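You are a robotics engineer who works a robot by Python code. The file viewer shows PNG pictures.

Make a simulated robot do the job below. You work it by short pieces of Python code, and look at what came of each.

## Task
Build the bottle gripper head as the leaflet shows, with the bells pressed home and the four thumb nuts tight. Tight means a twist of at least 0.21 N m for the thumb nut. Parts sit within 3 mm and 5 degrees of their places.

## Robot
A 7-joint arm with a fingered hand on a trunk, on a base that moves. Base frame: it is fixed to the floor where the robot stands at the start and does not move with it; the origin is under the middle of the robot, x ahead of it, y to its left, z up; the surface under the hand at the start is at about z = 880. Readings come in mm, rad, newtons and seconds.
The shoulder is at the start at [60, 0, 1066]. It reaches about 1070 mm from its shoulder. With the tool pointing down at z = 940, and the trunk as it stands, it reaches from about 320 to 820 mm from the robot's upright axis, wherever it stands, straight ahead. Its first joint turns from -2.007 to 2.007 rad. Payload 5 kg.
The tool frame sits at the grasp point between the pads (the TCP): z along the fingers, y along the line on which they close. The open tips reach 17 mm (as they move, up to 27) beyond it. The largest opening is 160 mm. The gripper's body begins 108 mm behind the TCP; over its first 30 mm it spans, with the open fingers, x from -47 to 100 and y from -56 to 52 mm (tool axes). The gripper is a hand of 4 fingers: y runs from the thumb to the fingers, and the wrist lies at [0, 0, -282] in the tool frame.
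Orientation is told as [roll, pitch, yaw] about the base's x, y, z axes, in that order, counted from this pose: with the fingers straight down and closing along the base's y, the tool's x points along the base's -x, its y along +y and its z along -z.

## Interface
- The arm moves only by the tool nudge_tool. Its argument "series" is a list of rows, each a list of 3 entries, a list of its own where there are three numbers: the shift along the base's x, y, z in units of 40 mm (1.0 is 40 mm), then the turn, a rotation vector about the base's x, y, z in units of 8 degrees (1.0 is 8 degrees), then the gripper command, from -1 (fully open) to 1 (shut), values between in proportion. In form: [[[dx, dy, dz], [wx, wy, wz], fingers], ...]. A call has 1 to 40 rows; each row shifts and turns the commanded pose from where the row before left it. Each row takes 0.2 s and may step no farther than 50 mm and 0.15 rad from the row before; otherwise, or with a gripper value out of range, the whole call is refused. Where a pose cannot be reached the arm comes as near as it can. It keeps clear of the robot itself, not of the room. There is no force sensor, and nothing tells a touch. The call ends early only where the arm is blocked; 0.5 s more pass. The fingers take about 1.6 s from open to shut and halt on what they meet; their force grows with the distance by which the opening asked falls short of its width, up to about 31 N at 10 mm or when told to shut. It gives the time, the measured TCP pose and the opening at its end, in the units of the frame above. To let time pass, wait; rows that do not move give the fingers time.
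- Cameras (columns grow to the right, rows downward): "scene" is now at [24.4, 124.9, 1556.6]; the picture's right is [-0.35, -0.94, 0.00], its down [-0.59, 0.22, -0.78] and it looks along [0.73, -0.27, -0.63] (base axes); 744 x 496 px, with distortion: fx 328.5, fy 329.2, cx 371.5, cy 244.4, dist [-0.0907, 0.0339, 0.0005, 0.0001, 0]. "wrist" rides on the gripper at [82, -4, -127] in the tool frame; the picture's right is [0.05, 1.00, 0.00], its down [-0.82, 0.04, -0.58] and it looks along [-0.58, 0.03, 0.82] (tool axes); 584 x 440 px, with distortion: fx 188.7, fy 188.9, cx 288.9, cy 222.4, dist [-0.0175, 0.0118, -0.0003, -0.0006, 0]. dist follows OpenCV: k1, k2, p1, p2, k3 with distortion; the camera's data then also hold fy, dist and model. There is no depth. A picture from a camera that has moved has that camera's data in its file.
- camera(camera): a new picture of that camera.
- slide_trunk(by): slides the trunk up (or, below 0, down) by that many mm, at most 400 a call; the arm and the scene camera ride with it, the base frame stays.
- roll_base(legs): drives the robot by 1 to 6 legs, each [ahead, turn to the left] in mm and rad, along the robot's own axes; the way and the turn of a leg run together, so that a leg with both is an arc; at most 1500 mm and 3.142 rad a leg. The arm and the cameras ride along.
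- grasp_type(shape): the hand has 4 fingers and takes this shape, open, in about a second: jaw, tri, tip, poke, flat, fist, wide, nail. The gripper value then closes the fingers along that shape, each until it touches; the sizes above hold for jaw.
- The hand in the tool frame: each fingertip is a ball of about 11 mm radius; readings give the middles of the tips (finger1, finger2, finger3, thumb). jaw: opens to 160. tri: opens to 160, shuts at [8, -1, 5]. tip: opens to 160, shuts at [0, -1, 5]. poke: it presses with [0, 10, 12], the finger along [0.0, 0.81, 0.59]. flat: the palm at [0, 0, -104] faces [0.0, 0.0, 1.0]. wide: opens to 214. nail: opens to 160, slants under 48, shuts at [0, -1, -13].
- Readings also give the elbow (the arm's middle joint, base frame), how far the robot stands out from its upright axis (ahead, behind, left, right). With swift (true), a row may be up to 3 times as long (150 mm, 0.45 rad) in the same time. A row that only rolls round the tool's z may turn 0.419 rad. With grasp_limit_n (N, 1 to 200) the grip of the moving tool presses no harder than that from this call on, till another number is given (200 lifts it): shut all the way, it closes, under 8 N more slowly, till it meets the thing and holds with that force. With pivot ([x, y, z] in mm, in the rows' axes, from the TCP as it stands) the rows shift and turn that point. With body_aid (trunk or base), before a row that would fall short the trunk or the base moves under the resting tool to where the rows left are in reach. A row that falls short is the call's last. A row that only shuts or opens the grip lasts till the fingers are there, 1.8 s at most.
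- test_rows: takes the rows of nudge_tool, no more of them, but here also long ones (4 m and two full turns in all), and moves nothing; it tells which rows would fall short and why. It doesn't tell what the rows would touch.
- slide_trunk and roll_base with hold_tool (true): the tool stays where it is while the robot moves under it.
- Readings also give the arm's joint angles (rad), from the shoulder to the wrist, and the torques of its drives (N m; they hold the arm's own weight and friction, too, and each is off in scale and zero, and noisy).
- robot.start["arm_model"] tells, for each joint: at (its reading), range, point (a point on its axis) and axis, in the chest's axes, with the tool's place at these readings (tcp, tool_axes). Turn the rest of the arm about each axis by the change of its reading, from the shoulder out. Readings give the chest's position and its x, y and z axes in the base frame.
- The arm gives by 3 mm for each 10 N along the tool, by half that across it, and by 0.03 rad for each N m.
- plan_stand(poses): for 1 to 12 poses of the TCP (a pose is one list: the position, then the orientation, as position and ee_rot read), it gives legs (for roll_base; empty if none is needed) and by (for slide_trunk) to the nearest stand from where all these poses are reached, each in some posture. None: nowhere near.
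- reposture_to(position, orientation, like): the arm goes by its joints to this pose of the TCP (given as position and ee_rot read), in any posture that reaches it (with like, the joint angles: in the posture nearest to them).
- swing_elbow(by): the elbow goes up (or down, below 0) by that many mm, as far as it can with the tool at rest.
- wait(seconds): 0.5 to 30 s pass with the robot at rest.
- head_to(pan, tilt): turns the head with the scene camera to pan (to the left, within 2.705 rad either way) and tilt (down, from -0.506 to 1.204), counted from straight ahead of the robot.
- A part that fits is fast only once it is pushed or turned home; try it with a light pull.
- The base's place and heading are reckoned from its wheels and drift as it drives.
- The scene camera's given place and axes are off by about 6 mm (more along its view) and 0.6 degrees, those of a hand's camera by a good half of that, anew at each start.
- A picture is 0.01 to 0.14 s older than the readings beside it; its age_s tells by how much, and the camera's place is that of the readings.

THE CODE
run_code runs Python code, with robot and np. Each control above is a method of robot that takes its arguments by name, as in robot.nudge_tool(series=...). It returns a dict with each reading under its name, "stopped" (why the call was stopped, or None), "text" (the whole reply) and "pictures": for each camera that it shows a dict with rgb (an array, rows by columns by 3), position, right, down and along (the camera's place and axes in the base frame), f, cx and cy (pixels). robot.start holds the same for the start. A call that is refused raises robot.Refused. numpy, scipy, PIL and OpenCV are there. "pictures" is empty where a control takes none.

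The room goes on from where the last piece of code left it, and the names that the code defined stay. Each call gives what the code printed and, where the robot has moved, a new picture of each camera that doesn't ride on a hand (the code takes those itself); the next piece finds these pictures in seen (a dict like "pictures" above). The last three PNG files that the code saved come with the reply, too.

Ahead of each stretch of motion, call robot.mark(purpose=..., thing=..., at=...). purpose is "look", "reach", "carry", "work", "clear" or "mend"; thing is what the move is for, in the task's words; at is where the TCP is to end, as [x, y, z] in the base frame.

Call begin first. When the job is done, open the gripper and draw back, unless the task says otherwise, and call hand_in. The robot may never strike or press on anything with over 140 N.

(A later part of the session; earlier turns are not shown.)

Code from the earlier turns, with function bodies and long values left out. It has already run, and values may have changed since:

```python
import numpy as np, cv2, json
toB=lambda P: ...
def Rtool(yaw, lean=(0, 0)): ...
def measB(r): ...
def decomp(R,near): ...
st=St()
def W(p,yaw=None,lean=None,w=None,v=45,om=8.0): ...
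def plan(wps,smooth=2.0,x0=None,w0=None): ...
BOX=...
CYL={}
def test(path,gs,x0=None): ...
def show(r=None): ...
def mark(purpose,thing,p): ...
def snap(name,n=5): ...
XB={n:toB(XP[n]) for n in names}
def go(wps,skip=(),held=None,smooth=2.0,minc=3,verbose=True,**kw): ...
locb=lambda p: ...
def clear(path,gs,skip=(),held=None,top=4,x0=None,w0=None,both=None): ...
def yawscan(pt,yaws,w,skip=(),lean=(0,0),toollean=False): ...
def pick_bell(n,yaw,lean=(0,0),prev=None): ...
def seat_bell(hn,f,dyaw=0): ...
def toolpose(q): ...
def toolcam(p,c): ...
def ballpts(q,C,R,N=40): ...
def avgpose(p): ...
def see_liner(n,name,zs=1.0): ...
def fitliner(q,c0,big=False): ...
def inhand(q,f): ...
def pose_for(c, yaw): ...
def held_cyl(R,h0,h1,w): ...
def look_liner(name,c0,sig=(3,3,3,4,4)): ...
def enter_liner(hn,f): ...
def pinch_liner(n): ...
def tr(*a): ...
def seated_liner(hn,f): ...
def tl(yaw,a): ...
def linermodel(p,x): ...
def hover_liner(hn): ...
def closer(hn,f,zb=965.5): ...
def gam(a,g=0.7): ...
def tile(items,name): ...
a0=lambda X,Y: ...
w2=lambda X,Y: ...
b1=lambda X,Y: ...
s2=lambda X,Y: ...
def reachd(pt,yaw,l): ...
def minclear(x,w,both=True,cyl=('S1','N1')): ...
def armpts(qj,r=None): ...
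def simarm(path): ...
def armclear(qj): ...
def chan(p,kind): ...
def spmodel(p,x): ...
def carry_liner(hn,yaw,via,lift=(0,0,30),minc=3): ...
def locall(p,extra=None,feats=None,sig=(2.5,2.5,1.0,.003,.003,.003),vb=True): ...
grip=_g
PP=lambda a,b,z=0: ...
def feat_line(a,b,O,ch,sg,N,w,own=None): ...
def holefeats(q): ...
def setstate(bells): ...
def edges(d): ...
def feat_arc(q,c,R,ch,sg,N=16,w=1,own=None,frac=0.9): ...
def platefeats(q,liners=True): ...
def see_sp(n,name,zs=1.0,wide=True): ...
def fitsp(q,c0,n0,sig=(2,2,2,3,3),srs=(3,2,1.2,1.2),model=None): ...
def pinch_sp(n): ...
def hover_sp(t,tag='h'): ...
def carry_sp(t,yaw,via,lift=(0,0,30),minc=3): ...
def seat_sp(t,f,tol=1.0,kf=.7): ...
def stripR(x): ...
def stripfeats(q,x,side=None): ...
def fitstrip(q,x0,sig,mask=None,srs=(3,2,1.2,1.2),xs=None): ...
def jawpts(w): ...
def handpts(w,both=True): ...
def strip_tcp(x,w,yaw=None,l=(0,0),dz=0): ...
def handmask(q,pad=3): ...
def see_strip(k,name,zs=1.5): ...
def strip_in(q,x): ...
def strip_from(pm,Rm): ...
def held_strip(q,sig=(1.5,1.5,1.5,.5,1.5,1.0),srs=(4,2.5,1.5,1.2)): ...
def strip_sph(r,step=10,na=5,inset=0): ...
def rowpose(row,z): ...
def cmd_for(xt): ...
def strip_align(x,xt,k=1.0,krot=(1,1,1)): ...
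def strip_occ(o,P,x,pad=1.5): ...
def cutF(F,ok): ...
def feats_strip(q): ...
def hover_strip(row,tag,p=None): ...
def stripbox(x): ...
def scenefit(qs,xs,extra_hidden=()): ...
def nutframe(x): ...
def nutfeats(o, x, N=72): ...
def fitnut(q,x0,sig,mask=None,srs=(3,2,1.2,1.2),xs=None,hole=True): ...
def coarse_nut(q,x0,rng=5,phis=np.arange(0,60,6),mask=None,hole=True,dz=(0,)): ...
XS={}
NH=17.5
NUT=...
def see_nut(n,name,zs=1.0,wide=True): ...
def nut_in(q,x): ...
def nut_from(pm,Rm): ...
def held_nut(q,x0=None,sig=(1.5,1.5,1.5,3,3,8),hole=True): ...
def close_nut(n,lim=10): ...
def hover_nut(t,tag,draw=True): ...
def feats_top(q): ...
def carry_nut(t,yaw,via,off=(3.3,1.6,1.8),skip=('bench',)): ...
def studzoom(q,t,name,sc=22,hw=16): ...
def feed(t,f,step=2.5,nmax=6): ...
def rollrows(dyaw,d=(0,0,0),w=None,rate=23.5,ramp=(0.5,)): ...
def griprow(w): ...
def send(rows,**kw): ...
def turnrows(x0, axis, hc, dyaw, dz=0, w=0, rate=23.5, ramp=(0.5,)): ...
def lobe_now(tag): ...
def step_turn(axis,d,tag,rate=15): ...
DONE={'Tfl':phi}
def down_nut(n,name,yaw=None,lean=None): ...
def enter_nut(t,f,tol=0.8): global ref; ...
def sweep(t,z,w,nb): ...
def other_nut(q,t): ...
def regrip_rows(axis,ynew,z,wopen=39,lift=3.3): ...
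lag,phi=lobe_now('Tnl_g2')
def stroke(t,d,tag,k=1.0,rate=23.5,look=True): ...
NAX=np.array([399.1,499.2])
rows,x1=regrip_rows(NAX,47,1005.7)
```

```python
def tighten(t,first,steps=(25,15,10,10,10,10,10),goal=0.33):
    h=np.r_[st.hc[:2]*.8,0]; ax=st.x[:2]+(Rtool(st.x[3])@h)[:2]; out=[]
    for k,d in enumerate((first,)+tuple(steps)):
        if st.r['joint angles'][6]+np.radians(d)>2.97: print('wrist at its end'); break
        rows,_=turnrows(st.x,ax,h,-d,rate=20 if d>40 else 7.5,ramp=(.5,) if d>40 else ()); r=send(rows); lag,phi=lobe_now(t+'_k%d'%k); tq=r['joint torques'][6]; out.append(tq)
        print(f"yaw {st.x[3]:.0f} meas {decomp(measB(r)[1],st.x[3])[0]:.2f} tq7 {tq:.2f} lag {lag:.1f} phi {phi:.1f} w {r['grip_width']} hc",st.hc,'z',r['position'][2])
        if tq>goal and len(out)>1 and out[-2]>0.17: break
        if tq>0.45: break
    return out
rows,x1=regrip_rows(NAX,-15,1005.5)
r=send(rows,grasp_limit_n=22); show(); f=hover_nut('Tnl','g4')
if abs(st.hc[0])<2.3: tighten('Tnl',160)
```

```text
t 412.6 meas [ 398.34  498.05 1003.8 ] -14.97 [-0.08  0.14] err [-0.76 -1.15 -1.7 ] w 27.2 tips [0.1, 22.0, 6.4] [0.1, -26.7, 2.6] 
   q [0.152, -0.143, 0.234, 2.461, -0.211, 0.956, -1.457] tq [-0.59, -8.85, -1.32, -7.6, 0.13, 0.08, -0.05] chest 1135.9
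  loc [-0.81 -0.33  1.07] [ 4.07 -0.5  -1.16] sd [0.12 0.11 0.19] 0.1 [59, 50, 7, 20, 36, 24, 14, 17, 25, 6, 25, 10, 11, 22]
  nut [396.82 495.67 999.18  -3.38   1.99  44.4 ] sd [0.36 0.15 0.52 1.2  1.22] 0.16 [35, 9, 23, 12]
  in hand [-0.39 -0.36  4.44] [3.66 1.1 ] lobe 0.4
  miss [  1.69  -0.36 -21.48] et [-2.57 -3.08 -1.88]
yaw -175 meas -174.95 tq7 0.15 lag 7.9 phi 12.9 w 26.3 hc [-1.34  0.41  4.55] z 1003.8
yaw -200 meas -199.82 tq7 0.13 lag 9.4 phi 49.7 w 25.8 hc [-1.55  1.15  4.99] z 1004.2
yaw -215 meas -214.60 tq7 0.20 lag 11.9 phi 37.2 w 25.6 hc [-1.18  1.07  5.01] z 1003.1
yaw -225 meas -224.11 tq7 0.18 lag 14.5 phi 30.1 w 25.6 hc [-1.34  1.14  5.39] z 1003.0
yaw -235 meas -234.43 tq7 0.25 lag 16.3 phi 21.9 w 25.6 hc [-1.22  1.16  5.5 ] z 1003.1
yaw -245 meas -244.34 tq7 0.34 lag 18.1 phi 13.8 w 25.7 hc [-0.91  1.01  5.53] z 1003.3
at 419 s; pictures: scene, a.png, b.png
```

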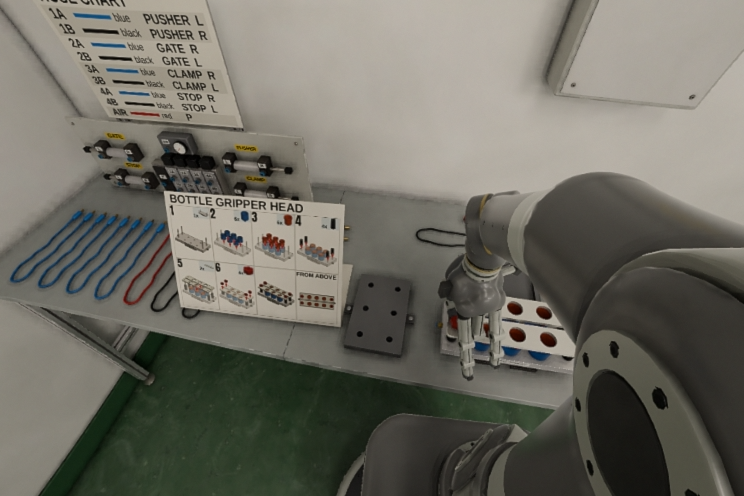

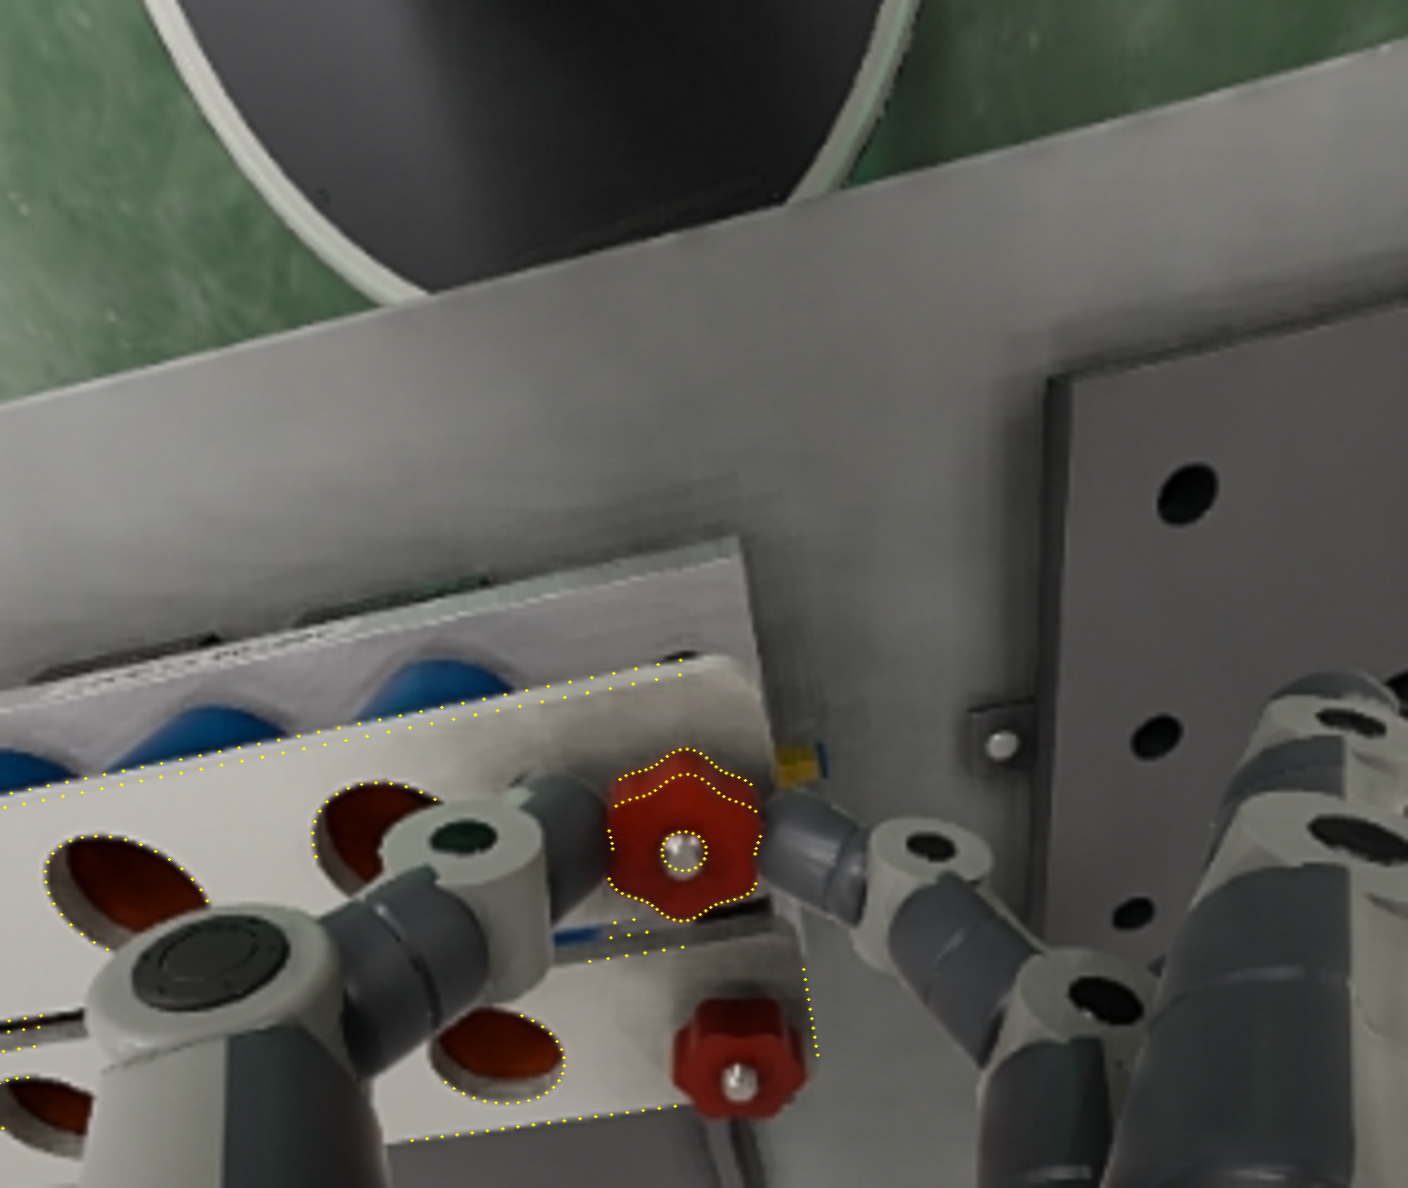

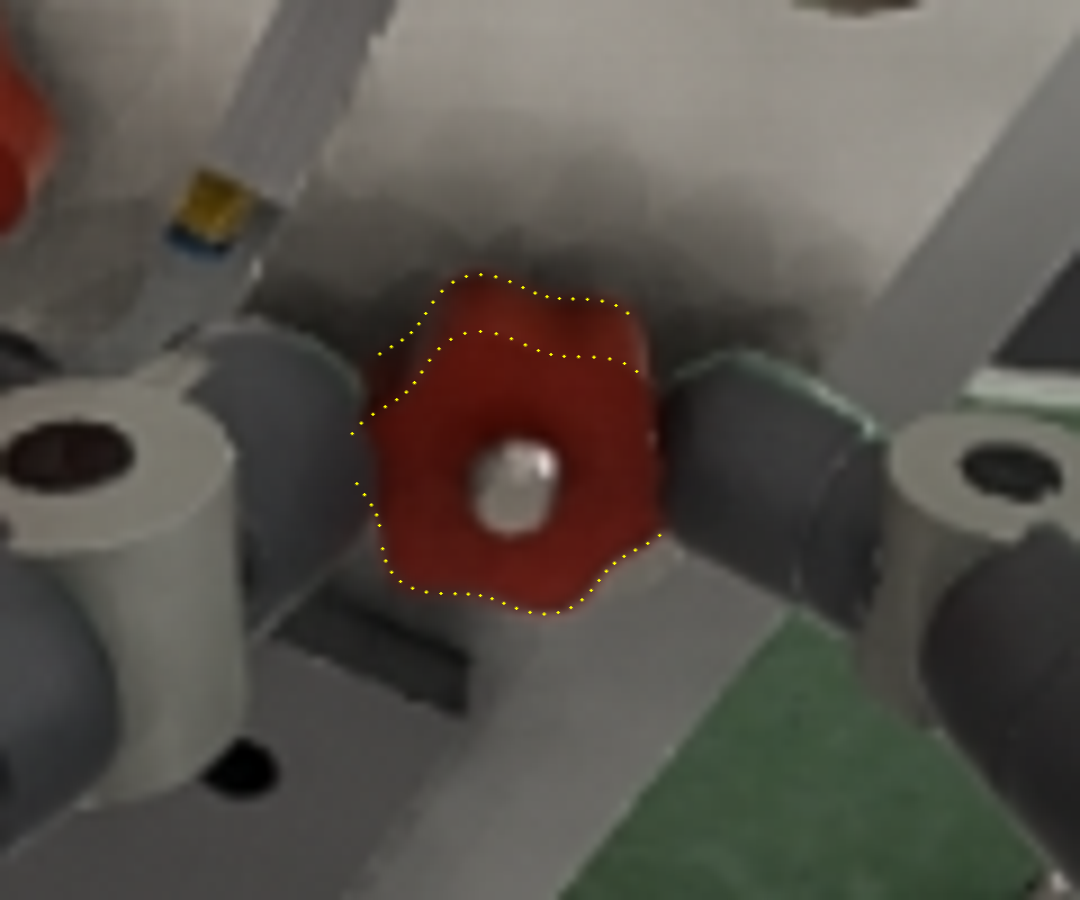

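```python
mark("work","thumb nut",st.x[:3])
o=tighten('Tnl',9,steps=())
print(o)
XS['Tnr']=XB['Tnr']+[0.45,0.05,0.04]; XS['Tfr']=XB['Tfr']+[0.45,0.05,0.04]
print(XS)
print({k:(v[0].round(1).tolist(),)+tuple(np.round(v[1:],1)) for k,v in CYL.items()})
print({k:[np.round(a,0).tolist() for a in v] for k,v in BOX.items()})
```

```text
yaw -254 meas -253.22 tq7 0.48 lag 21.2 phi 8.1 w 25.8 hc [-1.47  1.18  5.31] z 1003.2
[0.48]
{'Tnl': array([ 396.16,  495.42, 1003.2 ]), 'Tfl': array([ 460.38,  494.31, 1003.2 ]), 'Tnr': array([ 391.38,  239.51, 1003.2 ]), 'Tfr': array([ 455.36,  238.29, 1003.2 ])}
{'N3': ([820.6, 439.4], np.float64(16.0), np.float64(874.0), np.float64(893.7)), 'N4': ([828.3, 134.8], np.float64(16.0), np.float64(874.0), np.float64(894.0)), 'Tfl': ([459.8, 494.2], np.float64(4.0), np.float64(922.0), np.float64(1003.2)), 'Tfr': ([454.9, 238.2], np.float64(4.0), np.float64(922.0), np.float64(1003.2)), 'Tnl': ([395.8, 495.4], np.float64(4.0), np.float64(922.0), np.float64(1003.2)), 'Tnr': ([390.9, 239.5], np.float64(4.0), np.float64(922.0), np.float64(1003.2)), 'iHfm': ([457.4, 366.2], np.float64(23.5), np.float64(922.0), np.float64(961.5)), 'iHfl': ([458.6, 430.2], np.float64(23.5), np.float64(922.0), np.float64(961.5)), 'iHfr': ([456.1, 302.3], np.float64(23.5), np.float64(922.0), np.float64(961.5)), 'iHnr': ([392.2, 303.4], np.float64(23.5), np.float64(922.0), np.float64(961.5)), 'iHnm': ([393.3, 367.4], np.float64(23.5), np.float64(922.0), np.float64(961.5)), 'iHnl': ([394.6, 431.4], np.float64(23.5), np.float64(922.0), np.float64(961.5)), 'lHnr': ([392.2, 303.4], np.float64(22.9), np.float64(961.0), np.float64(971.3)), 'lHnm': ([393.3, 367.4], np.float64(22.9), np.float64(961.0), np.float64(971.3)), 'lHnl': ([394.6, 431.4], np.float64(22.9), np.float64(961.0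), np.float64(971.3)), 'lHfl': ([458.6, 430.2], np.float64(22.9), np.float64(961.0), np.float64(971.3)), 'lHfm': ([457.4, 366.2], np.float64(22.9), np.float64(961.0), np.float64(971.3)), 'lHfr': ([456.1, 302.3], np.float64(22.9), np.float64(961.0), np.float64(971.3)), 'sTnr': ([390.9, 239.5], np.int64(12), np.int64(922), np.int64(974)), 'sTfr': ([454.9, 238.2], np.int64(12), np.int64(922), np.int64(974)), 'sTfl': ([459.8, 494.2], np.int64(12), np.int64(922), np.int64(974)), 'sTnl': ([395.8, 495.4], np.int64(12), np.int64(922), np.int64(974)), 'nTfl': ([460.4, 494.3], np.float64(16.0), np.float64(982.0), np.float64(998.6))}
{'bench': [[600.0, 880.0, 862.0], [303, 970, 15], [[1.0, 0.0, 0.0], [0.0, 1.0, 0.0], [0.0, 0.0, 1.0]]], 'wall': [[955, 800, 1200], [55, 1500, 800], [[1.0, 0.0, 0.0], [0.0, 1.0, 0.0], [0.0, 0.0, 1.0]]], 'leaflet': [[466.0, 972.0, 1010.0], [152.0, 213.0, 3.0], [[1.0, -0.0, -1.0], [0.0, 1.0, -0.0], [1.0, 0.0, 1.0]]], 'wallbox': [[860, 185, 1500], [50, 152, 203], [[1.0, 0.0, 0.0], [0.0, 1.0, 0.0], [0.0, 0.0, 1.0]]], 'panel': [[787.0, 1300.0, 1015.0], [8.0, 371.0, 139.0], [[1.0, 0.0, 0.0], [0.0, 1.0, 0.0], [0.0, 0.0, 1.0]]], 'panelparts': [[758.0, 1300.0, 995.0], [24.0, 270.0, 85.0], [[1.0, 0.0, 0.0], [0.0, 1.0, 0.0], [0.0, 0.0, 1.0]]], 'plate': [[425.0, 366.0, 900.0], [65, 152, 23], [[1.0, 0.0, 0.0], [0.0, 1.0, 0.0], [0.0, 0.0, 1.0]]], 'tray': [[451, 666, 885], [110, 70, 8], [[1.0, 0.0, 0.0], [0.0, 1.0, 0.0], [0.0, 0.0, 1.0]]], 'leafprop': [[510, 980, 900], [85, 190, 26], [[1.0, 0.0, 0.0], [0.0, 1.0, 0.0], [0.0, 0.0, 1.0]]], 'knob1': [[765.0, 1005.0, 938.0], [12.0, 37.0, 12.0], [[1.0, 0.0, 0.0], [0.0, 1.0, 0.0], [0.0, 0.0, 1.0]]], 'knob2': [[763.0, 1005.0, 1050.0], [12.0, 37.0, 12.0], [[1.0, 0.0, 0.0], [0.0, 1.0, 0.0], [0.0, 0.0, 1.0]]], 'cable1': [[671.0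, 895.0, 882.0], [96.0, 5.0, 6.0], [[-0.0, 0.0, 1.0], [1.0, 0.0, 0.0], [0.0, 1.0, -0.0]]], 'cable2': [[720.0, 898.0, 882.0], [94.0, 5.0, 6.0], [[-0.0, 0.0, 1.0], [1.0, 0.0, 0.0], [0.0, 1.0, -0.0]]], 'cable3': [[735.0, 470.0, 881.0], [38.0, 165.0, 5.0], [[1.0, 0.0, 0.0], [0.0, 1.0, 0.0], [0.0, 0.0, 1.0]]], 'Pn': [[393.0, 369.0, 978.0], [27.0, 146.0, 4.0], [[1.0, 0.0, 0.0], [-0.0, 1.0, 0.0], [0.0, 0.0, 1.0]]], 'rack': [[602.0, 364.0, 884.0], [75.0, 100.0, 7.0], [[1.0, 0.0, 0.0], [0.0, 1.0, 0.0], [0.0, 0.0, 1.0]]], 'Pf': [[458.0, 367.0, 978.0], [27.0, 146.0, 4.0], [[1.0, 0.0, 0.0], [-0.0, 1.0, 0.0], [0.0, 0.0, 1.0]]]}
at 420 s; pictures: scene, b.png
```

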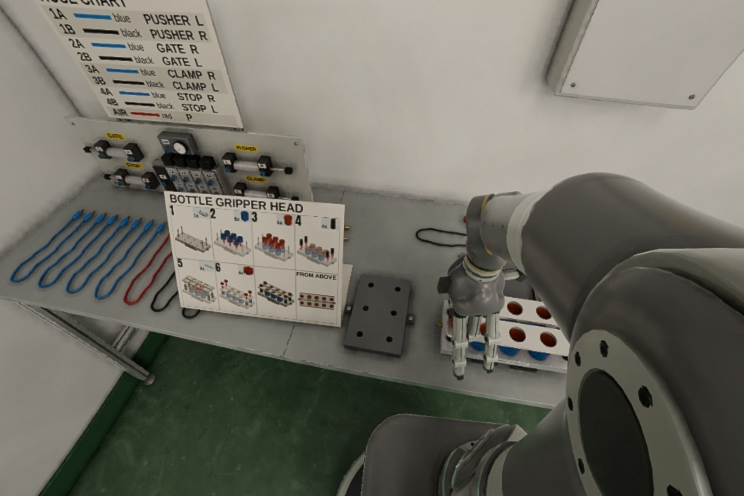

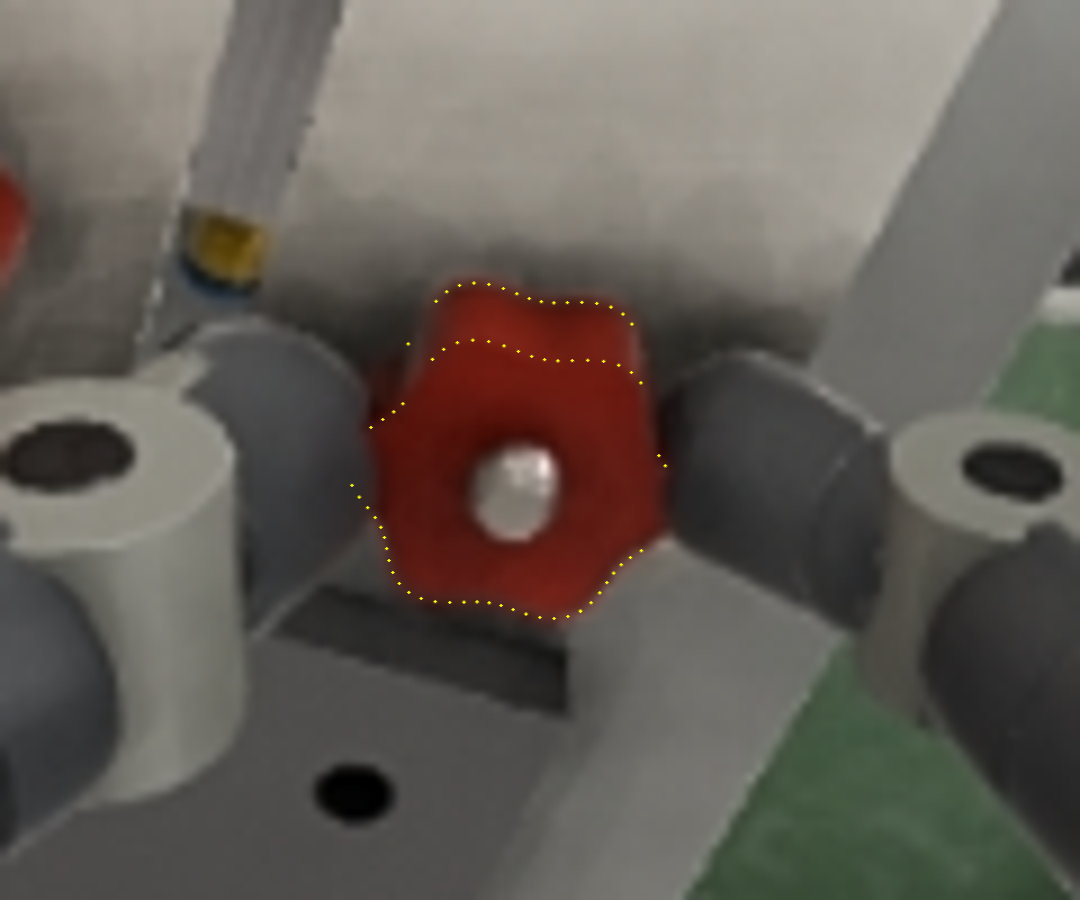

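```python
mark("clear","thumb nut",st.x[:3]+[0,0,20])
grip(39); show()
p=snap('nTnl_rel',5); q=locall(p,np.array([np.r_[st.hc-st.hn*h,19] for h in(2,10)]),feats_top)
DONE['Tnl']=8.1; other_nut(q,'Tnl'); other_nut(q,'Tfl')
CYL['nTnl']=[XS['Tnl'][:2].copy(),16,982,998.6]
x=st.x[:3].copy(); n='N3'
wps=[W(x+[0,0,17],v=9),W(x+[25,-2,42],-235,v=25),W([690,462,1015],-40,w=44),W([806,444,955],8,v=30),W(NUT[n][:3]+[2.5,1.5,26],15,v=16)]
pa,ga=plan(wps); print(len(pa),clear(pa,ga,skip=('Tnl','nTnl'),top=6)); print(clear(pa[3:],ga[3:],x0=pa[2],top=6)); print(test(pa,ga)); Q=simarm(pa); print(Q[-1],[min(armclear(q).values()) for q in Q[::3]]); print(reachd(NUT[n][:3],15,(0,0)))
print(pa[:6])
```

```text
t 421.3 meas [ 397.49  496.52 1004.9 ] -253.85 [-0.1   0.15] err [-1.65 -1.76 -0.6 ] w 39.9 tips [-0.2, 31.3, 6.1] [0.4, -32.2, 4.1] 
   q [0.761, -0.201, 0.789, 2.456, -0.072, 0.977, 2.545] tq [-0.33, -5.38, -2.67, -7.19, -0.1, 0.13, -0.06] chest 1135.2
  loc [-0.29 -0.53  2.13] [2.88 0.   3.4 ] sd [0.11 0.08 0.2 ] 0.28 [27, 24, 19, 35, 25, 22, 36]
  other nut Tnl [ 395.77  496.08 1000.03    9.95] was 8.1 [36, 20, 19]
  other nut Tfl [460.48 495.04 999.95  18.08] was 17.6 [30, 24, 22]
40 [('nTfl', (4.1, 0, [0.0, -32.0, 4.0])), ('Pn', (7.3, 0, [0.0, 30.0, 6.0])), ('Pf', (7.3, 0, [0.0, -32.0, 4.0])), ('Tfl', (13.8, 0, [0.0, -35.0, -2.0])), ('N3', (14.5, 39, [0.0, -34.0, 4.0])), ('wall', (17.1, 39, [-25.0, -30.0, -128.0]))]
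[('nTnl', (11.7, 0, [0.0, 30.0, 6.0])), ('Tnl', (13.3, 0, [0.0, 30.0, 6.0])), ('nTfl', (14.3, 0, [0.0, -32.0, 4.0])), ('N3', (14.5, 36, [0.0, -34.0, 4.0])), ('wall', (17.1, 36, [-25.0, -30.0, -128.0])), ('Tfl', (18.4, 0, [0.0, -32.0, 4.0]))]
every row is in reach
fingertips at the last pose, as now bent (base frame): [[920.0, -191.0, 930.0], [898.0, -282.0, 913.0], [973.0, -220.0, 933.0], [865.0, -335.0, 915.0]]
[ 0.42  1.13  0.83  0.96 -1.22  1.56 -1.98] [339, 347, 344, 337, 332, 309, 279, 249, 221, 193, 163, 130, 117, 126]
(np.float64(725.2754092416258), array([ 822.71,  440.73, 1181.  ]))
[[ 399.14  498.28 1007.76 -254.      0.      0.  ]
 [ 399.17  498.28 1014.13 -253.97    0.      0.  ]
 [ 402.15  498.04 1023.35 -251.71    0.      0.  ]
 [ 409.92  497.42 1033.28 -245.81    0.      0.  ]
 [ 420.25  496.53 1042.28 -237.98    0.      0.  ]
 [ 430.76  495.4  1046.14 -230.16    0.      0.  ]]
at 421 s; pictures: scene
```

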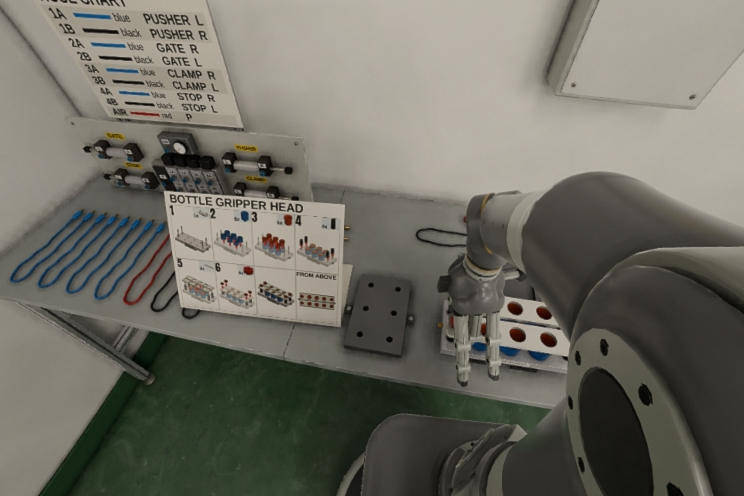

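```python
DONE['Tnl']=9.9
mark("reach","thumb nut",NUT['N3'][:3]+[0,0,0])
go(wps,skip=('Tnl','nTnl')); show()
f=see_nut('N3','N3a')
```

```text
rows 40 [('nTfl', (4.1, 0, [0.0, -32.0, 4.0])), ('Pn', (7.3, 0, [0.0, 30.0, 6.0])), ('Pf', (7.3, 0, [0.0, -32.0, 4.0]))]
t 429.8 meas [824.72 443.83 918.9 ] 15.34 [-0.03 -0.31] err [-0.28  0.83 -1.1 ] w 42.6 tips [-0.1, 31.9, 5.4] [-0.4, -34.5, 3.7] 
   q [0.429, 1.131, 0.834, 0.974, -1.22, 1.552, -1.984] tq [0.41, -30.24, 10.06, -6.75, 0.17, 0.07, 0.04] chest 1135.9
  nut [822.14 442.45 893.89  14.74] was [822.5 441.5 894.   15. ] 0.1 [34, 20, 24, 20] tool [824.69 442.76 918.95]
at 430 s; pictures: scene, a.png
```

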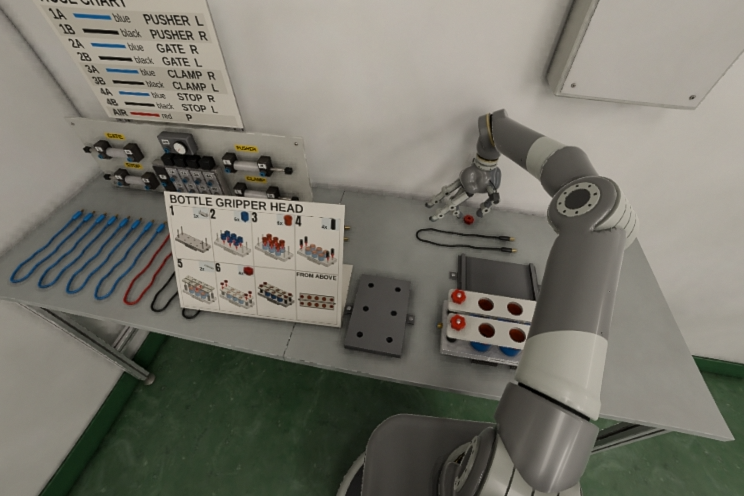

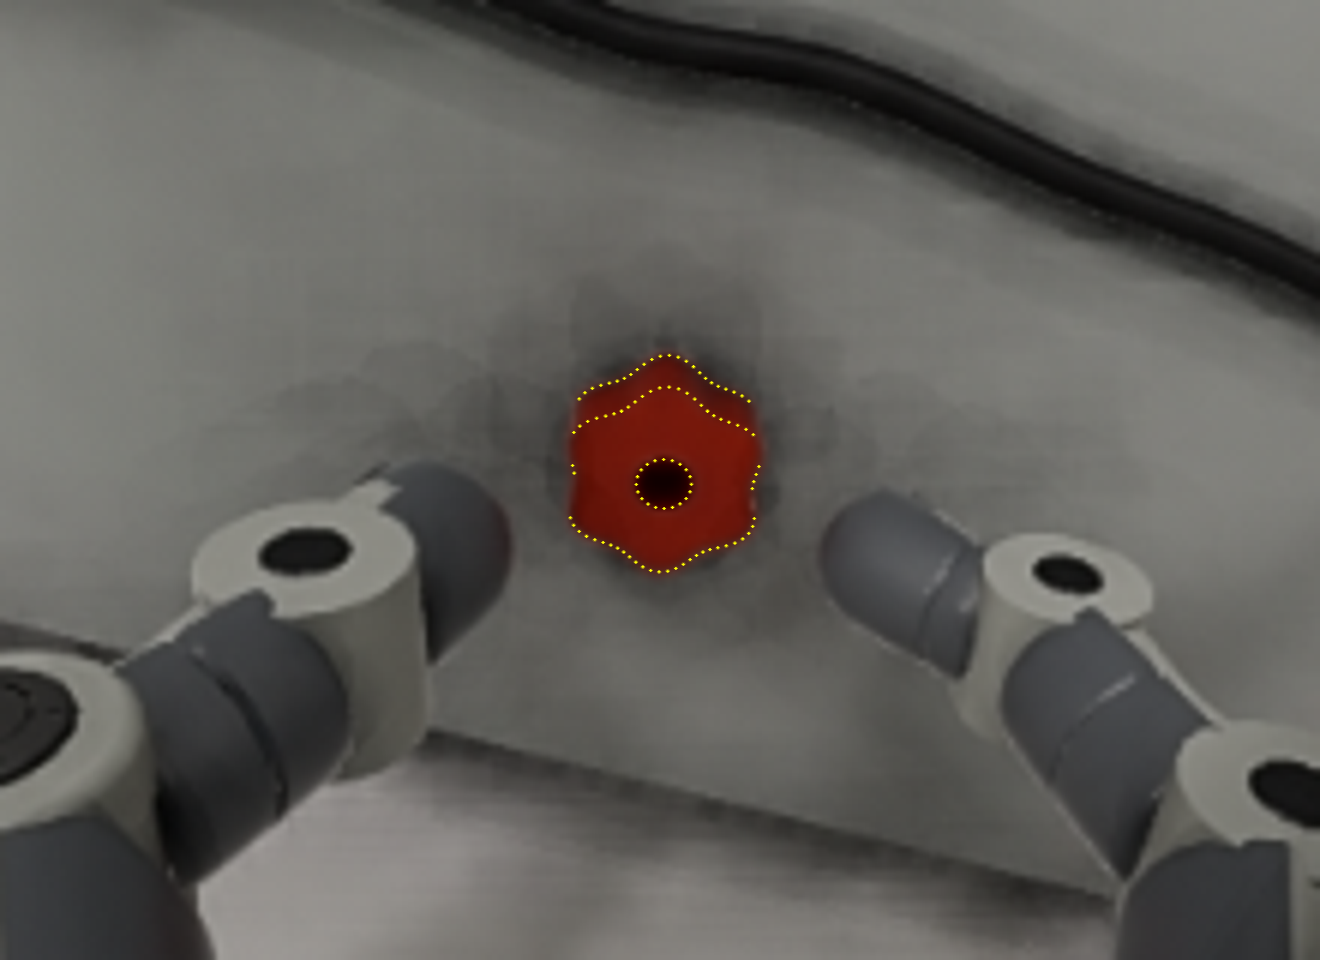

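```python
d=down_nut('N3','N3a',15,np.zeros(2))
```

```text
rows 3 [('bench', (11.8, 2, [0.0, -34.0, 4.0])), ('wall', (17.3, 0, [-25.0, -30.0, -128.0])), ('cable3', (23.1, 2, [30.0, 124.0, -14.0]))]
t 430.7 meas [819.99 440.16 905.9 ] 15.22 [-0.14 -0.16] err [-2.53 -2.   -0.22] w 42.6 tips [-0.1, 31.9, 5.4] [-0.4, -34.5, 3.7] 
   q [0.44, 1.14, 0.833, 0.998, -1.216, 1.517, -1.962] tq [-0.7, -29.6, 10.39, -6.59, 0.1, 0.05, -0.03] chest 1135.9
  nut [820.89 442.08 894.1   14.52] was [822.14 442.45 893.89  14.74] 0.1 [34, 21, 24, 20] tool [820.34 439.71 905.89]
t 431.5 meas [822.38 442.17 898.3 ] 15.4 [-0.23 -0.24] err [-0.65 -1.4  -0.73] w 42.4 tips [-0.1, 31.9, 5.4] [-0.4, -34.5, 3.7] 
   q [0.435, 1.148, 0.829, 0.998, -1.216, 1.504, -1.953] tq [-0.49, -28.73, 9.69, -6.16, 0.12, 0.08, -0.01] chest 1136.0
  nut [821.76 442.19 893.94  14.96] was [820.89 442.08 894.1   14.52] 0.1 [34, 22, 24, 20] tool [822.48 441.61 898.43]
  in tool [0.55 0.75 4.5 ]
at 432 s; pictures: scene, a.png
```

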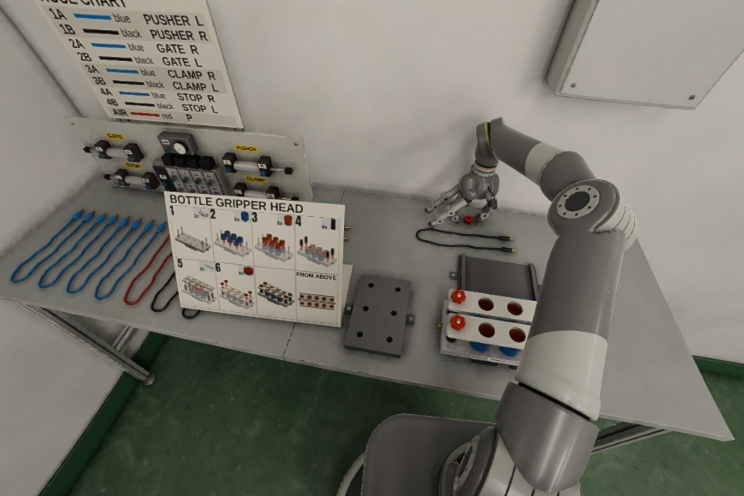

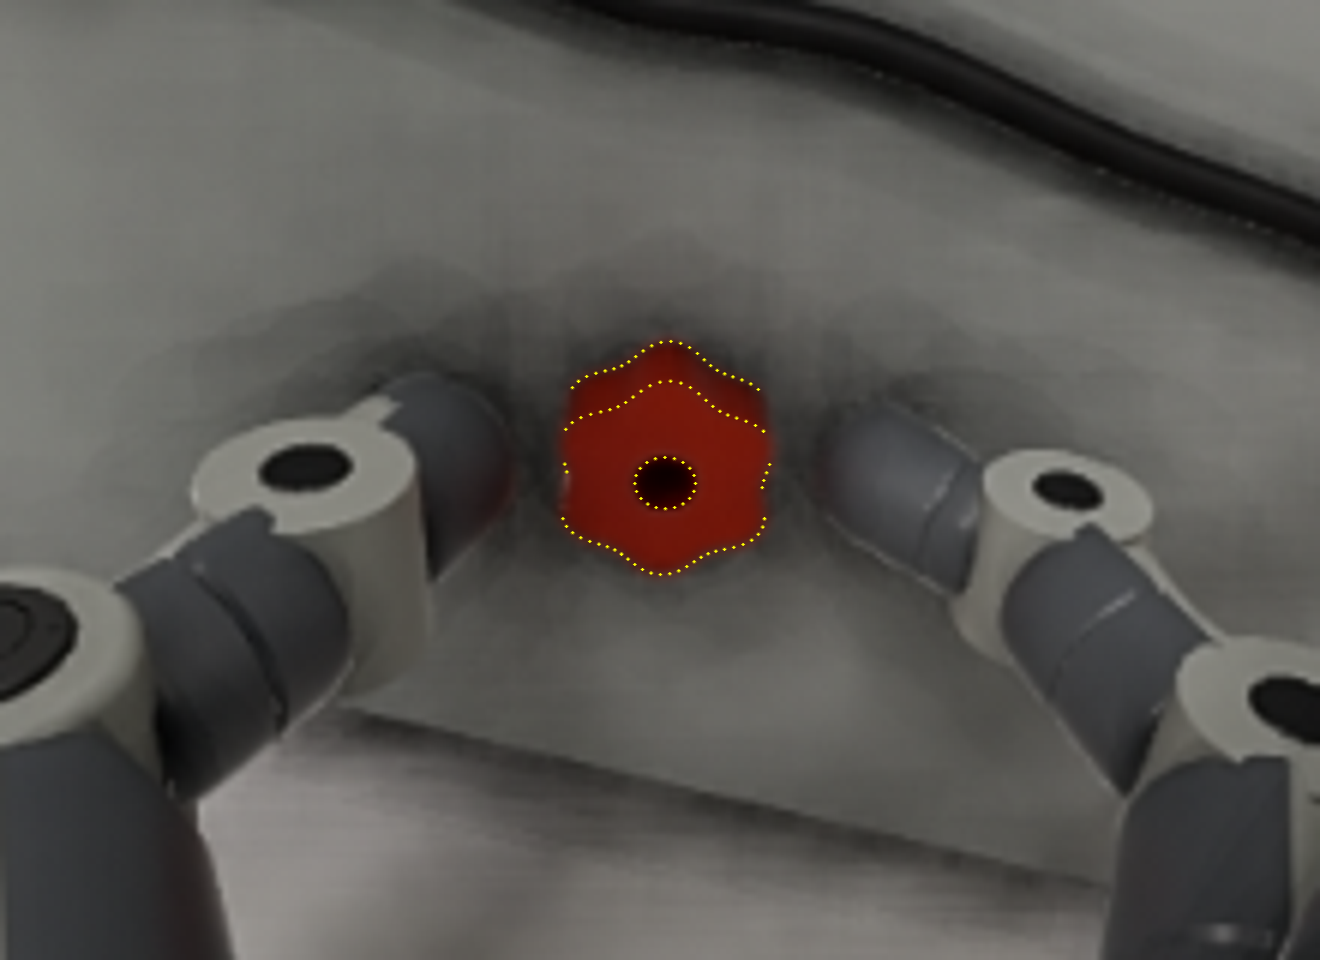

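```python
f=close_nut('N3',12)
x=st.x[:3].copy()
for t in ('Tnr',):
  for yaw in (15,25,35):
    via=[W(x+[0,0,14],v=7),W(x+[-25,-8,70],v=28),W([620,350,1045],(yaw+15)/2),W([450,265,1054],yaw)]
    g=XS[t]+[0,0,6+NH]-Rtool(yaw)@st.hc+[2.3,2.3,1.2]
    wps=via+[W(g+[4,2,16],yaw,(0,0),v=30),W(g+[0,0,7],v=12),W(g,v=6)]; pa,ga=plan(wps); Q=simarm(pa); print(t,yaw,len(pa),Q[-1],min(min(armclear(q).values()) for q in Q[::2]),clear(pa,ga,skip=('bench',),held=held_cyl(16,0,18,28)))
print(test(pa,ga))
```

```text
t 433.0 meas [822.22 442.59 898.  ] 15.4 [-0.23 -0.24] err [-0.81 -0.98 -1.03] w 26.8 tips [0.5, 21.4, 6.6] [-0.4, -26.6, 4.2] 
   q [0.435, 1.148, 0.829, 1.0, -1.216, 1.504, -1.951] tq [-0.66, -28.23, 10.61, -6.11, 0.43, 0.15, -0.06] chest 1135.9
  nut [821.71 442.31 893.9   -0.01   0.68  15.18] sd [0.31 0.12 0.51 0.68 0.85] 0.09 [34, 19, 24, 20]
  in hand [0.47 0.47 4.25] [-0.33  0.75] lobe 0.2
Tnr 15 19 [ 2.28  0.3   1.74  2.26 -0.67  1.13 -2.41] 105 [('cable3', (-2.3, 0, [30.0, 94.0, 5.0])), ('Tnr', (6.9, 18, [10.0, 0.0, 15.0])), ('wall', (19.1, 1, [-25.0, -30.0, -128.0])), ('Pn', (27.8, 18, [-6.0, 7.0, 15.0]))]
Tnr 25 19 [ 2.25  0.34  1.74  2.26 -0.73  1.15 -2.53] 105 [('cable3', (-2.3, 0, [30.0, 94.0, 5.0])), ('Tnr', (6.9, 18, [10.0, 0.0, 15.0])), ('wall', (19.1, 1, [-25.0, -30.0, -128.0])), ('Pn', (27.8, 18, [-6.0, 7.0, 15.0]))]
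Tnr 35 19 [ 2.23  0.39  1.74  2.26 -0.78  1.17 -2.67] 105 [('cable3', (-2.3, 0, [30.0, 94.0, 5.0])), ('Tnr', (6.8, 18, [10.0, 0.0, 15.0])), ('wall', (19.1, 1, [-25.0, -30.0, -128.0])), ('Pn', (27.8, 18, [-6.0, 7.0, 15.0]))]
every row is in reach
fingertips at the last pose, as now bent (base frame): [[437.0, -9.0, 1037.0], [447.0, -105.0, 1025.0], [496.0, -23.0, 1036.0], [437.0, -152.0, 1027.0]]
at 433 s; pictures: scene, b.png
```

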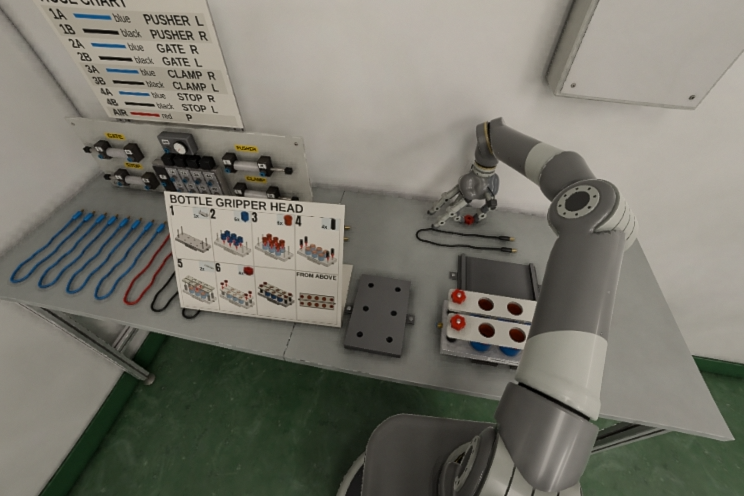

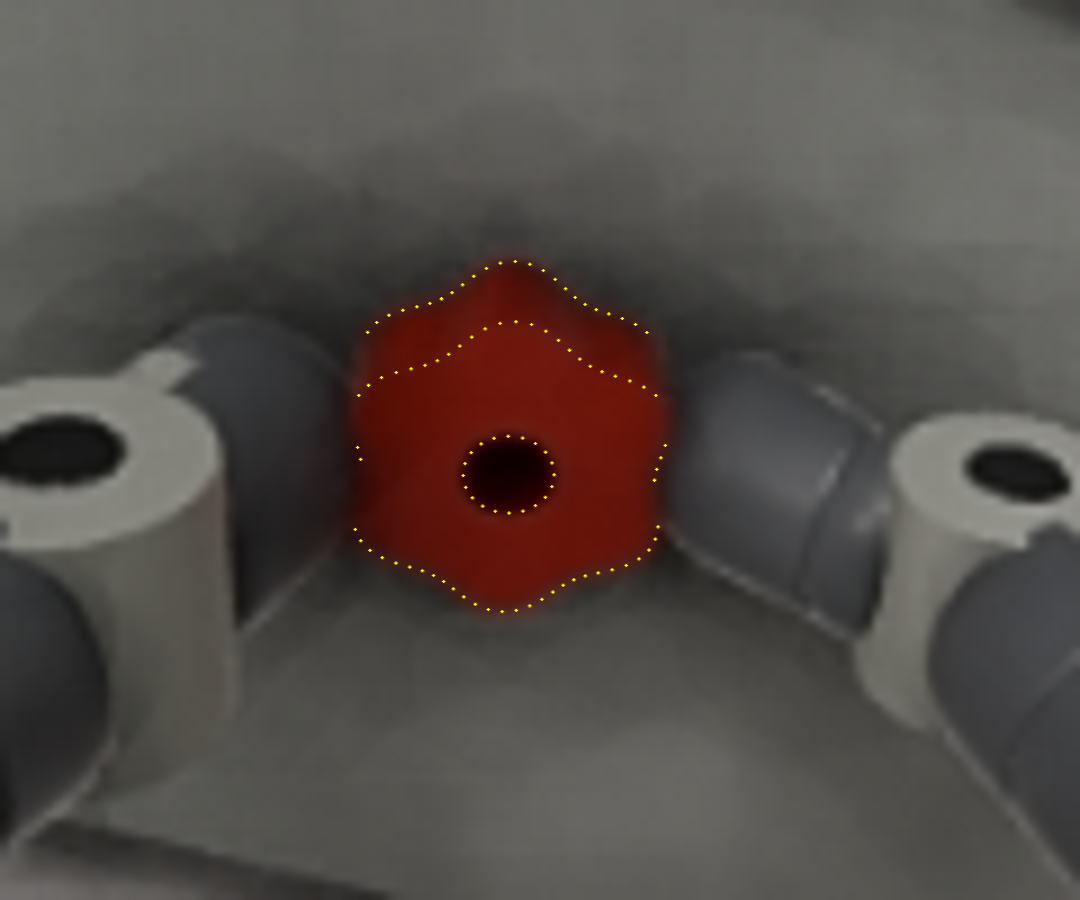

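```python
yaw=32; x=st.x[:3].copy(); t='Tnr'
via=[W(x+[0,0,14],v=7),W(x+[-25,-8,70],v=28),W([620,350,1045],(yaw+15)/2),W([450,265,1054],yaw)]
pa,ga=plan(via); print(clear(pa[2:],ga[2:],x0=pa[1],held=held_cyl(16,0,18,28)))
mark("carry","thumb nut",XS[t]+[0,0,3])
f=carry_nut(t,yaw,via,off=(2.3,2.3,1.2),skip=('bench','cable3'))
zs=studzoom(f['q'],'Tfr','c.png')
```

```text
[('cable3', (6.7, 0, [30.0, 94.0, 5.0])), ('bench', (9.4, 0, [-6.0, 7.0, 15.0])), ('wall', (19.8, 0, [-25.0, -30.0, -128.0])), ('Tfr', (31.7, 13, [1.0, -9.0, 15.0]))]
q end [ 2.24  0.38  1.74  2.26 -0.77  1.17 -2.63] [137, 117, 105, 195, 315, 406, 416]
rows 19 [('Tnr', (6.8, 18, [10.0, 0.0, 15.0])), ('wall', (19.1, 1, [-25.0, -30.0, -128.0])), ('Pn', (27.8, 18, [-6.0, 7.0, 15.0]))]
t 438.0 meas [ 393.22  238.99 1031.4 ] 32.13 [-0.08 -0.19] err [-1.11 -2.67 -0.76] w 25.8 tips [-0.2, 23.2, 6.5] [-0.4, -26.6, 4.2] 
   q [1.955, 1.187, 1.918, 2.258, -1.676, 1.916, -2.323] tq [-0.65, -15.1, 14.28, -4.9, 0.1, 0.16, -0.08] chest 1135.5
  loc [-0.72 -1.11 -1.98] [ 1.89  1.26 -2.25] sd [0.23 0.32 0.42] 0.1 [24, 19, 10, 5, 9, 36, 36, 22]
  nut [ 391.37  238.46 1027.41    0.09    1.56   31.82] sd [0.27 0.19 0.53 0.72 0.77] 0.09 [34, 24, 24, 20]
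  in hand [0.63 0.97 4.9 ] [-0.99  1.51] lobe 0.2
  miss [-0.03 -1.52  6.71] et [-1.9  -3.71  0.15]
at 438 s; pictures: scene, a.png, c.png
```

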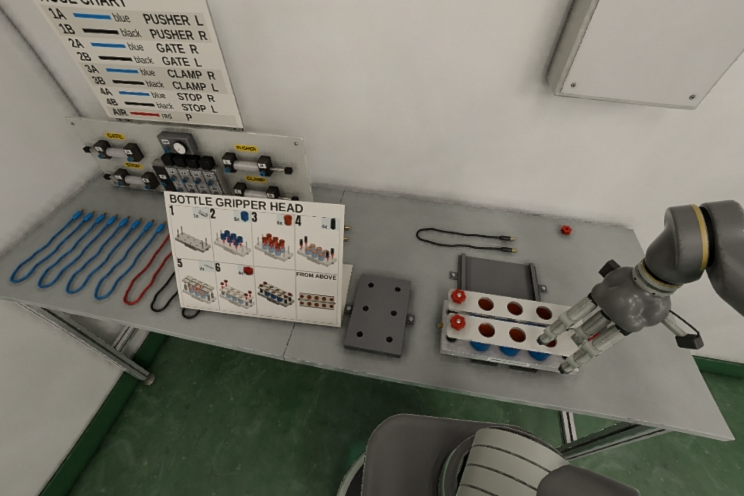

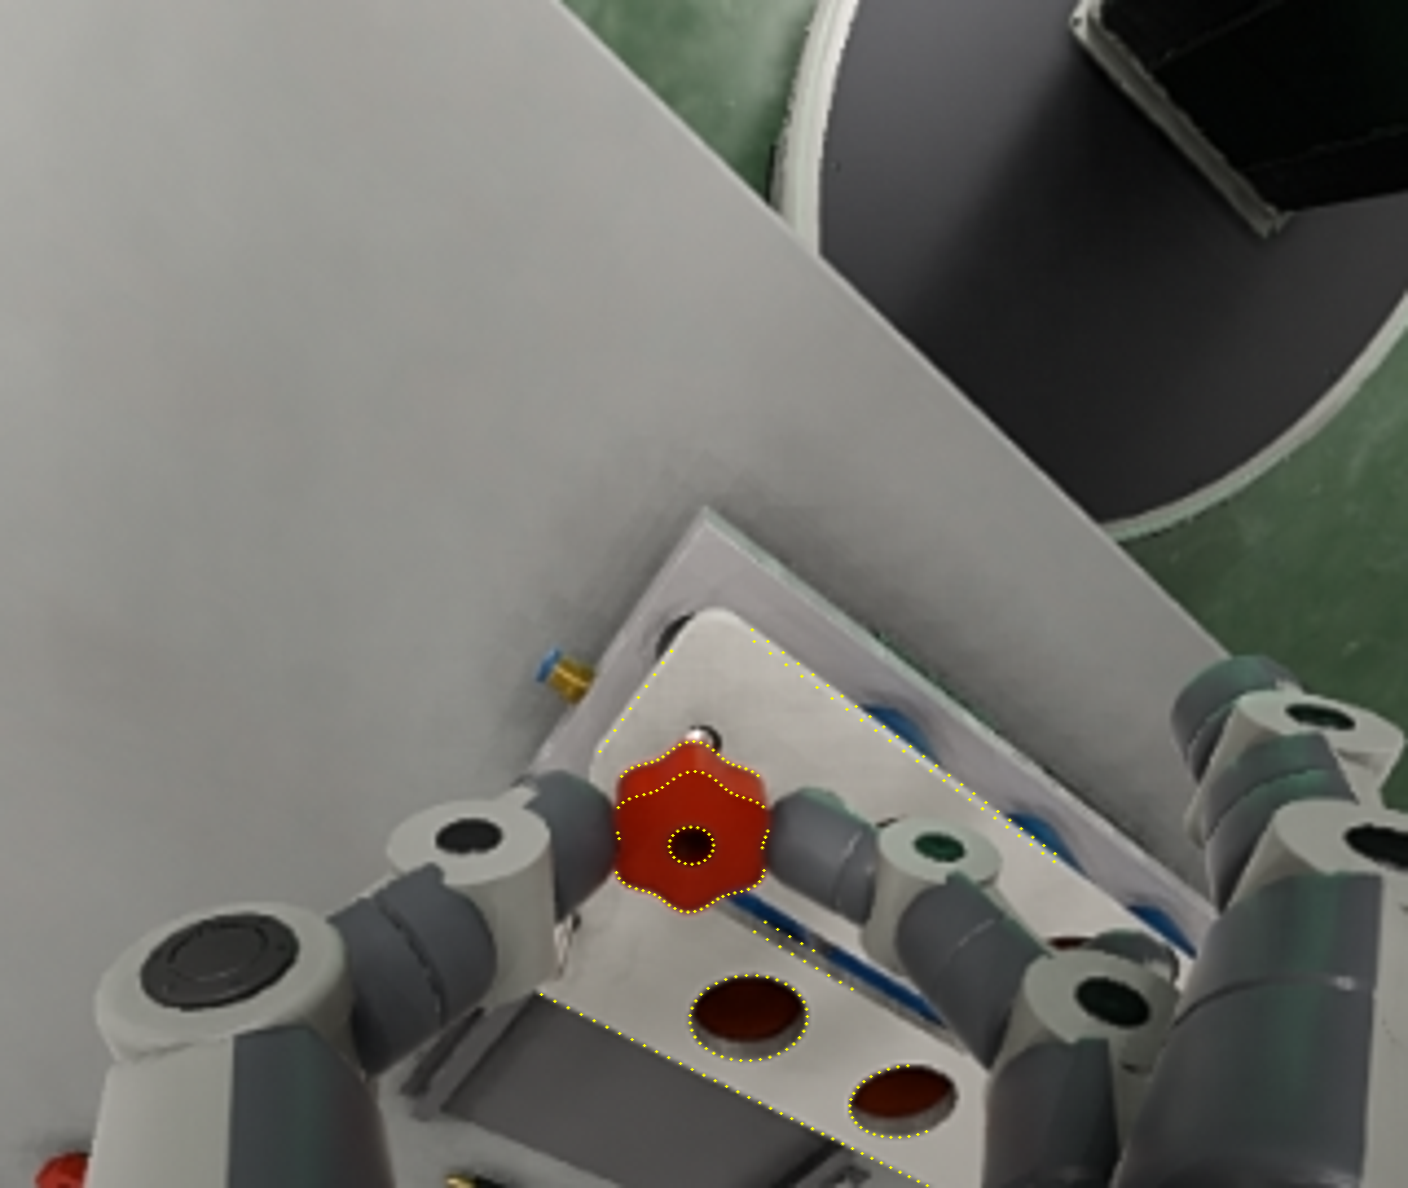

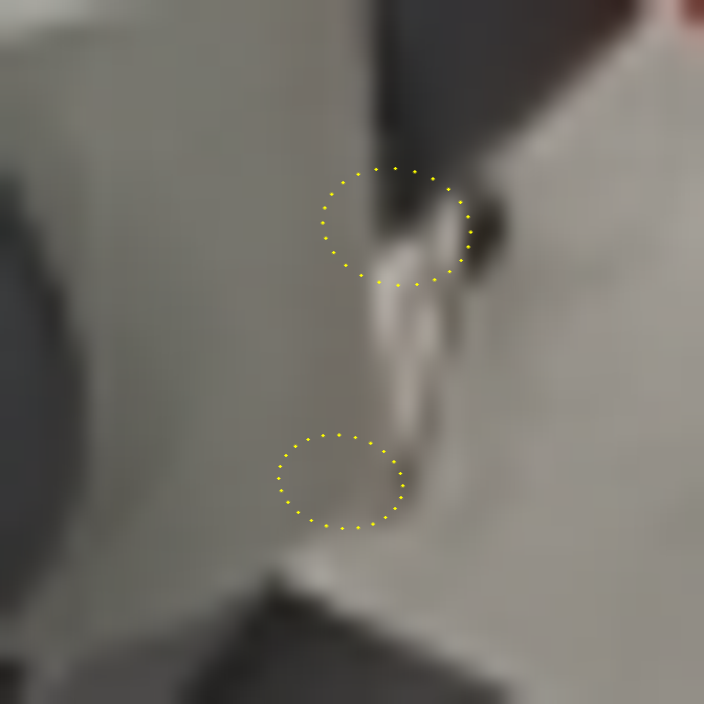

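```python
zs=studzoom(f['q'],'Tnr','c.png',sc=26,hw=18)
print(st.r['text']); print(toB(np.array(st.r['elbow'])) if False else '', [j['range'] for j in robot.start['arm_model']['joints']] if 'joints' in robot.start['arm_model'] else robot.start['arm_model'].keys())
pts=armpts(np.array(st.r['joint angles']))[0]; print(pts.round())
x0=st.x.copy(); 
rows,_=turnrows(x0,x0[:2],(0,0),-305,dz=-0.9); 
dn=[[[0,0,-25/40],[0,0,0],1]]
print(robot.test_rows(series=dn+rows)['text'])
for dy in(20,30):
    print(dy,robot.test_rows(series=dn+[[[0,0,0],[0,0,dy/8/2],1]]*2)['text'])
print(sweep('Tnr',1005.5,27,['Tfr','Pn','Pf']),sweep('Tnr',1005.6,39,['Tfr','Pn','Pf']))
```

```text
time_s: 438.0
position: [441.9, -128.3, 1031.4]
ee_rot: [0.002, -0.003, -0.268]
grip_width: 25.8
shape: tip
fingertips: [[30.3, 94.8, 4.0], [-0.2, 23.2, 6.5], [-30.1, 96.3, 4.9], [-0.4, -26.6, 4.2]]
joint angles: [1.955, 1.187, 1.918, 2.258, -1.676, 1.916, -2.323]
joint torques: [-0.65, -15.1, 14.28, -4.9, 0.1, 0.16, -0.08]
elbow: [91.3, 57.1, 1291.7]
joints allow a turn about the tool's z of: [5.76, -0.698]
trunk travel left (down, up): [-745.0, 245.0]
robot x, y, heading: [360.5, 272.8, -0.775]
stands out: [397.0, 302.0, 345.0, 427.0]
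chest position: [358.4, 274.2, 1135.5]
chest axes: [[0.7144, -0.6998, -0.0001], [0.6998, 0.7144, 0.0001], [0.0, -0.0002, 1.0]]
head pan, tilt: [0.12, 0.852]
 dict_keys(['at', 'range', 'point', 'axis', 'slides', 'tcp', 'tool_axes'])
[[ 100.  453. 1036.]
 [ 100.  453. 1136.]
 [  65.  351. 1179.]
 [  20.  106. 1293.]
 [ 149.  127. 1313.]
 [ 393.  237. 1315.]
 [ 393.  237. 1245.]]
every row is in reach
fingertips at the last pose, as now bent (base frame): [[359.0, -73.0, 1001.0], [428.0, -109.0, 998.0], [404.0, -34.0, 1001.0], [459.0, -147.0, 1001.0]]
20 every row is in reach
fingertips at the last pose, as now bent (base frame): [[405.0, -35.0, 1002.0], [441.0, -104.0, 999.0], [464.0, -29.0, 1002.0], [445.0, -153.0, 1002.0]]
30 every row is in reach
fingertips at the last pose, as now bent (base frame): [[389.0, -43.0, 1002.0], [437.0, -105.0, 999.0], [447.0, -26.0, 1002.0], [449.0, -152.0, 1002.0]]
(6.2, -260) (6.3, -240)
at 438 s; pictures: scene, c.png
```

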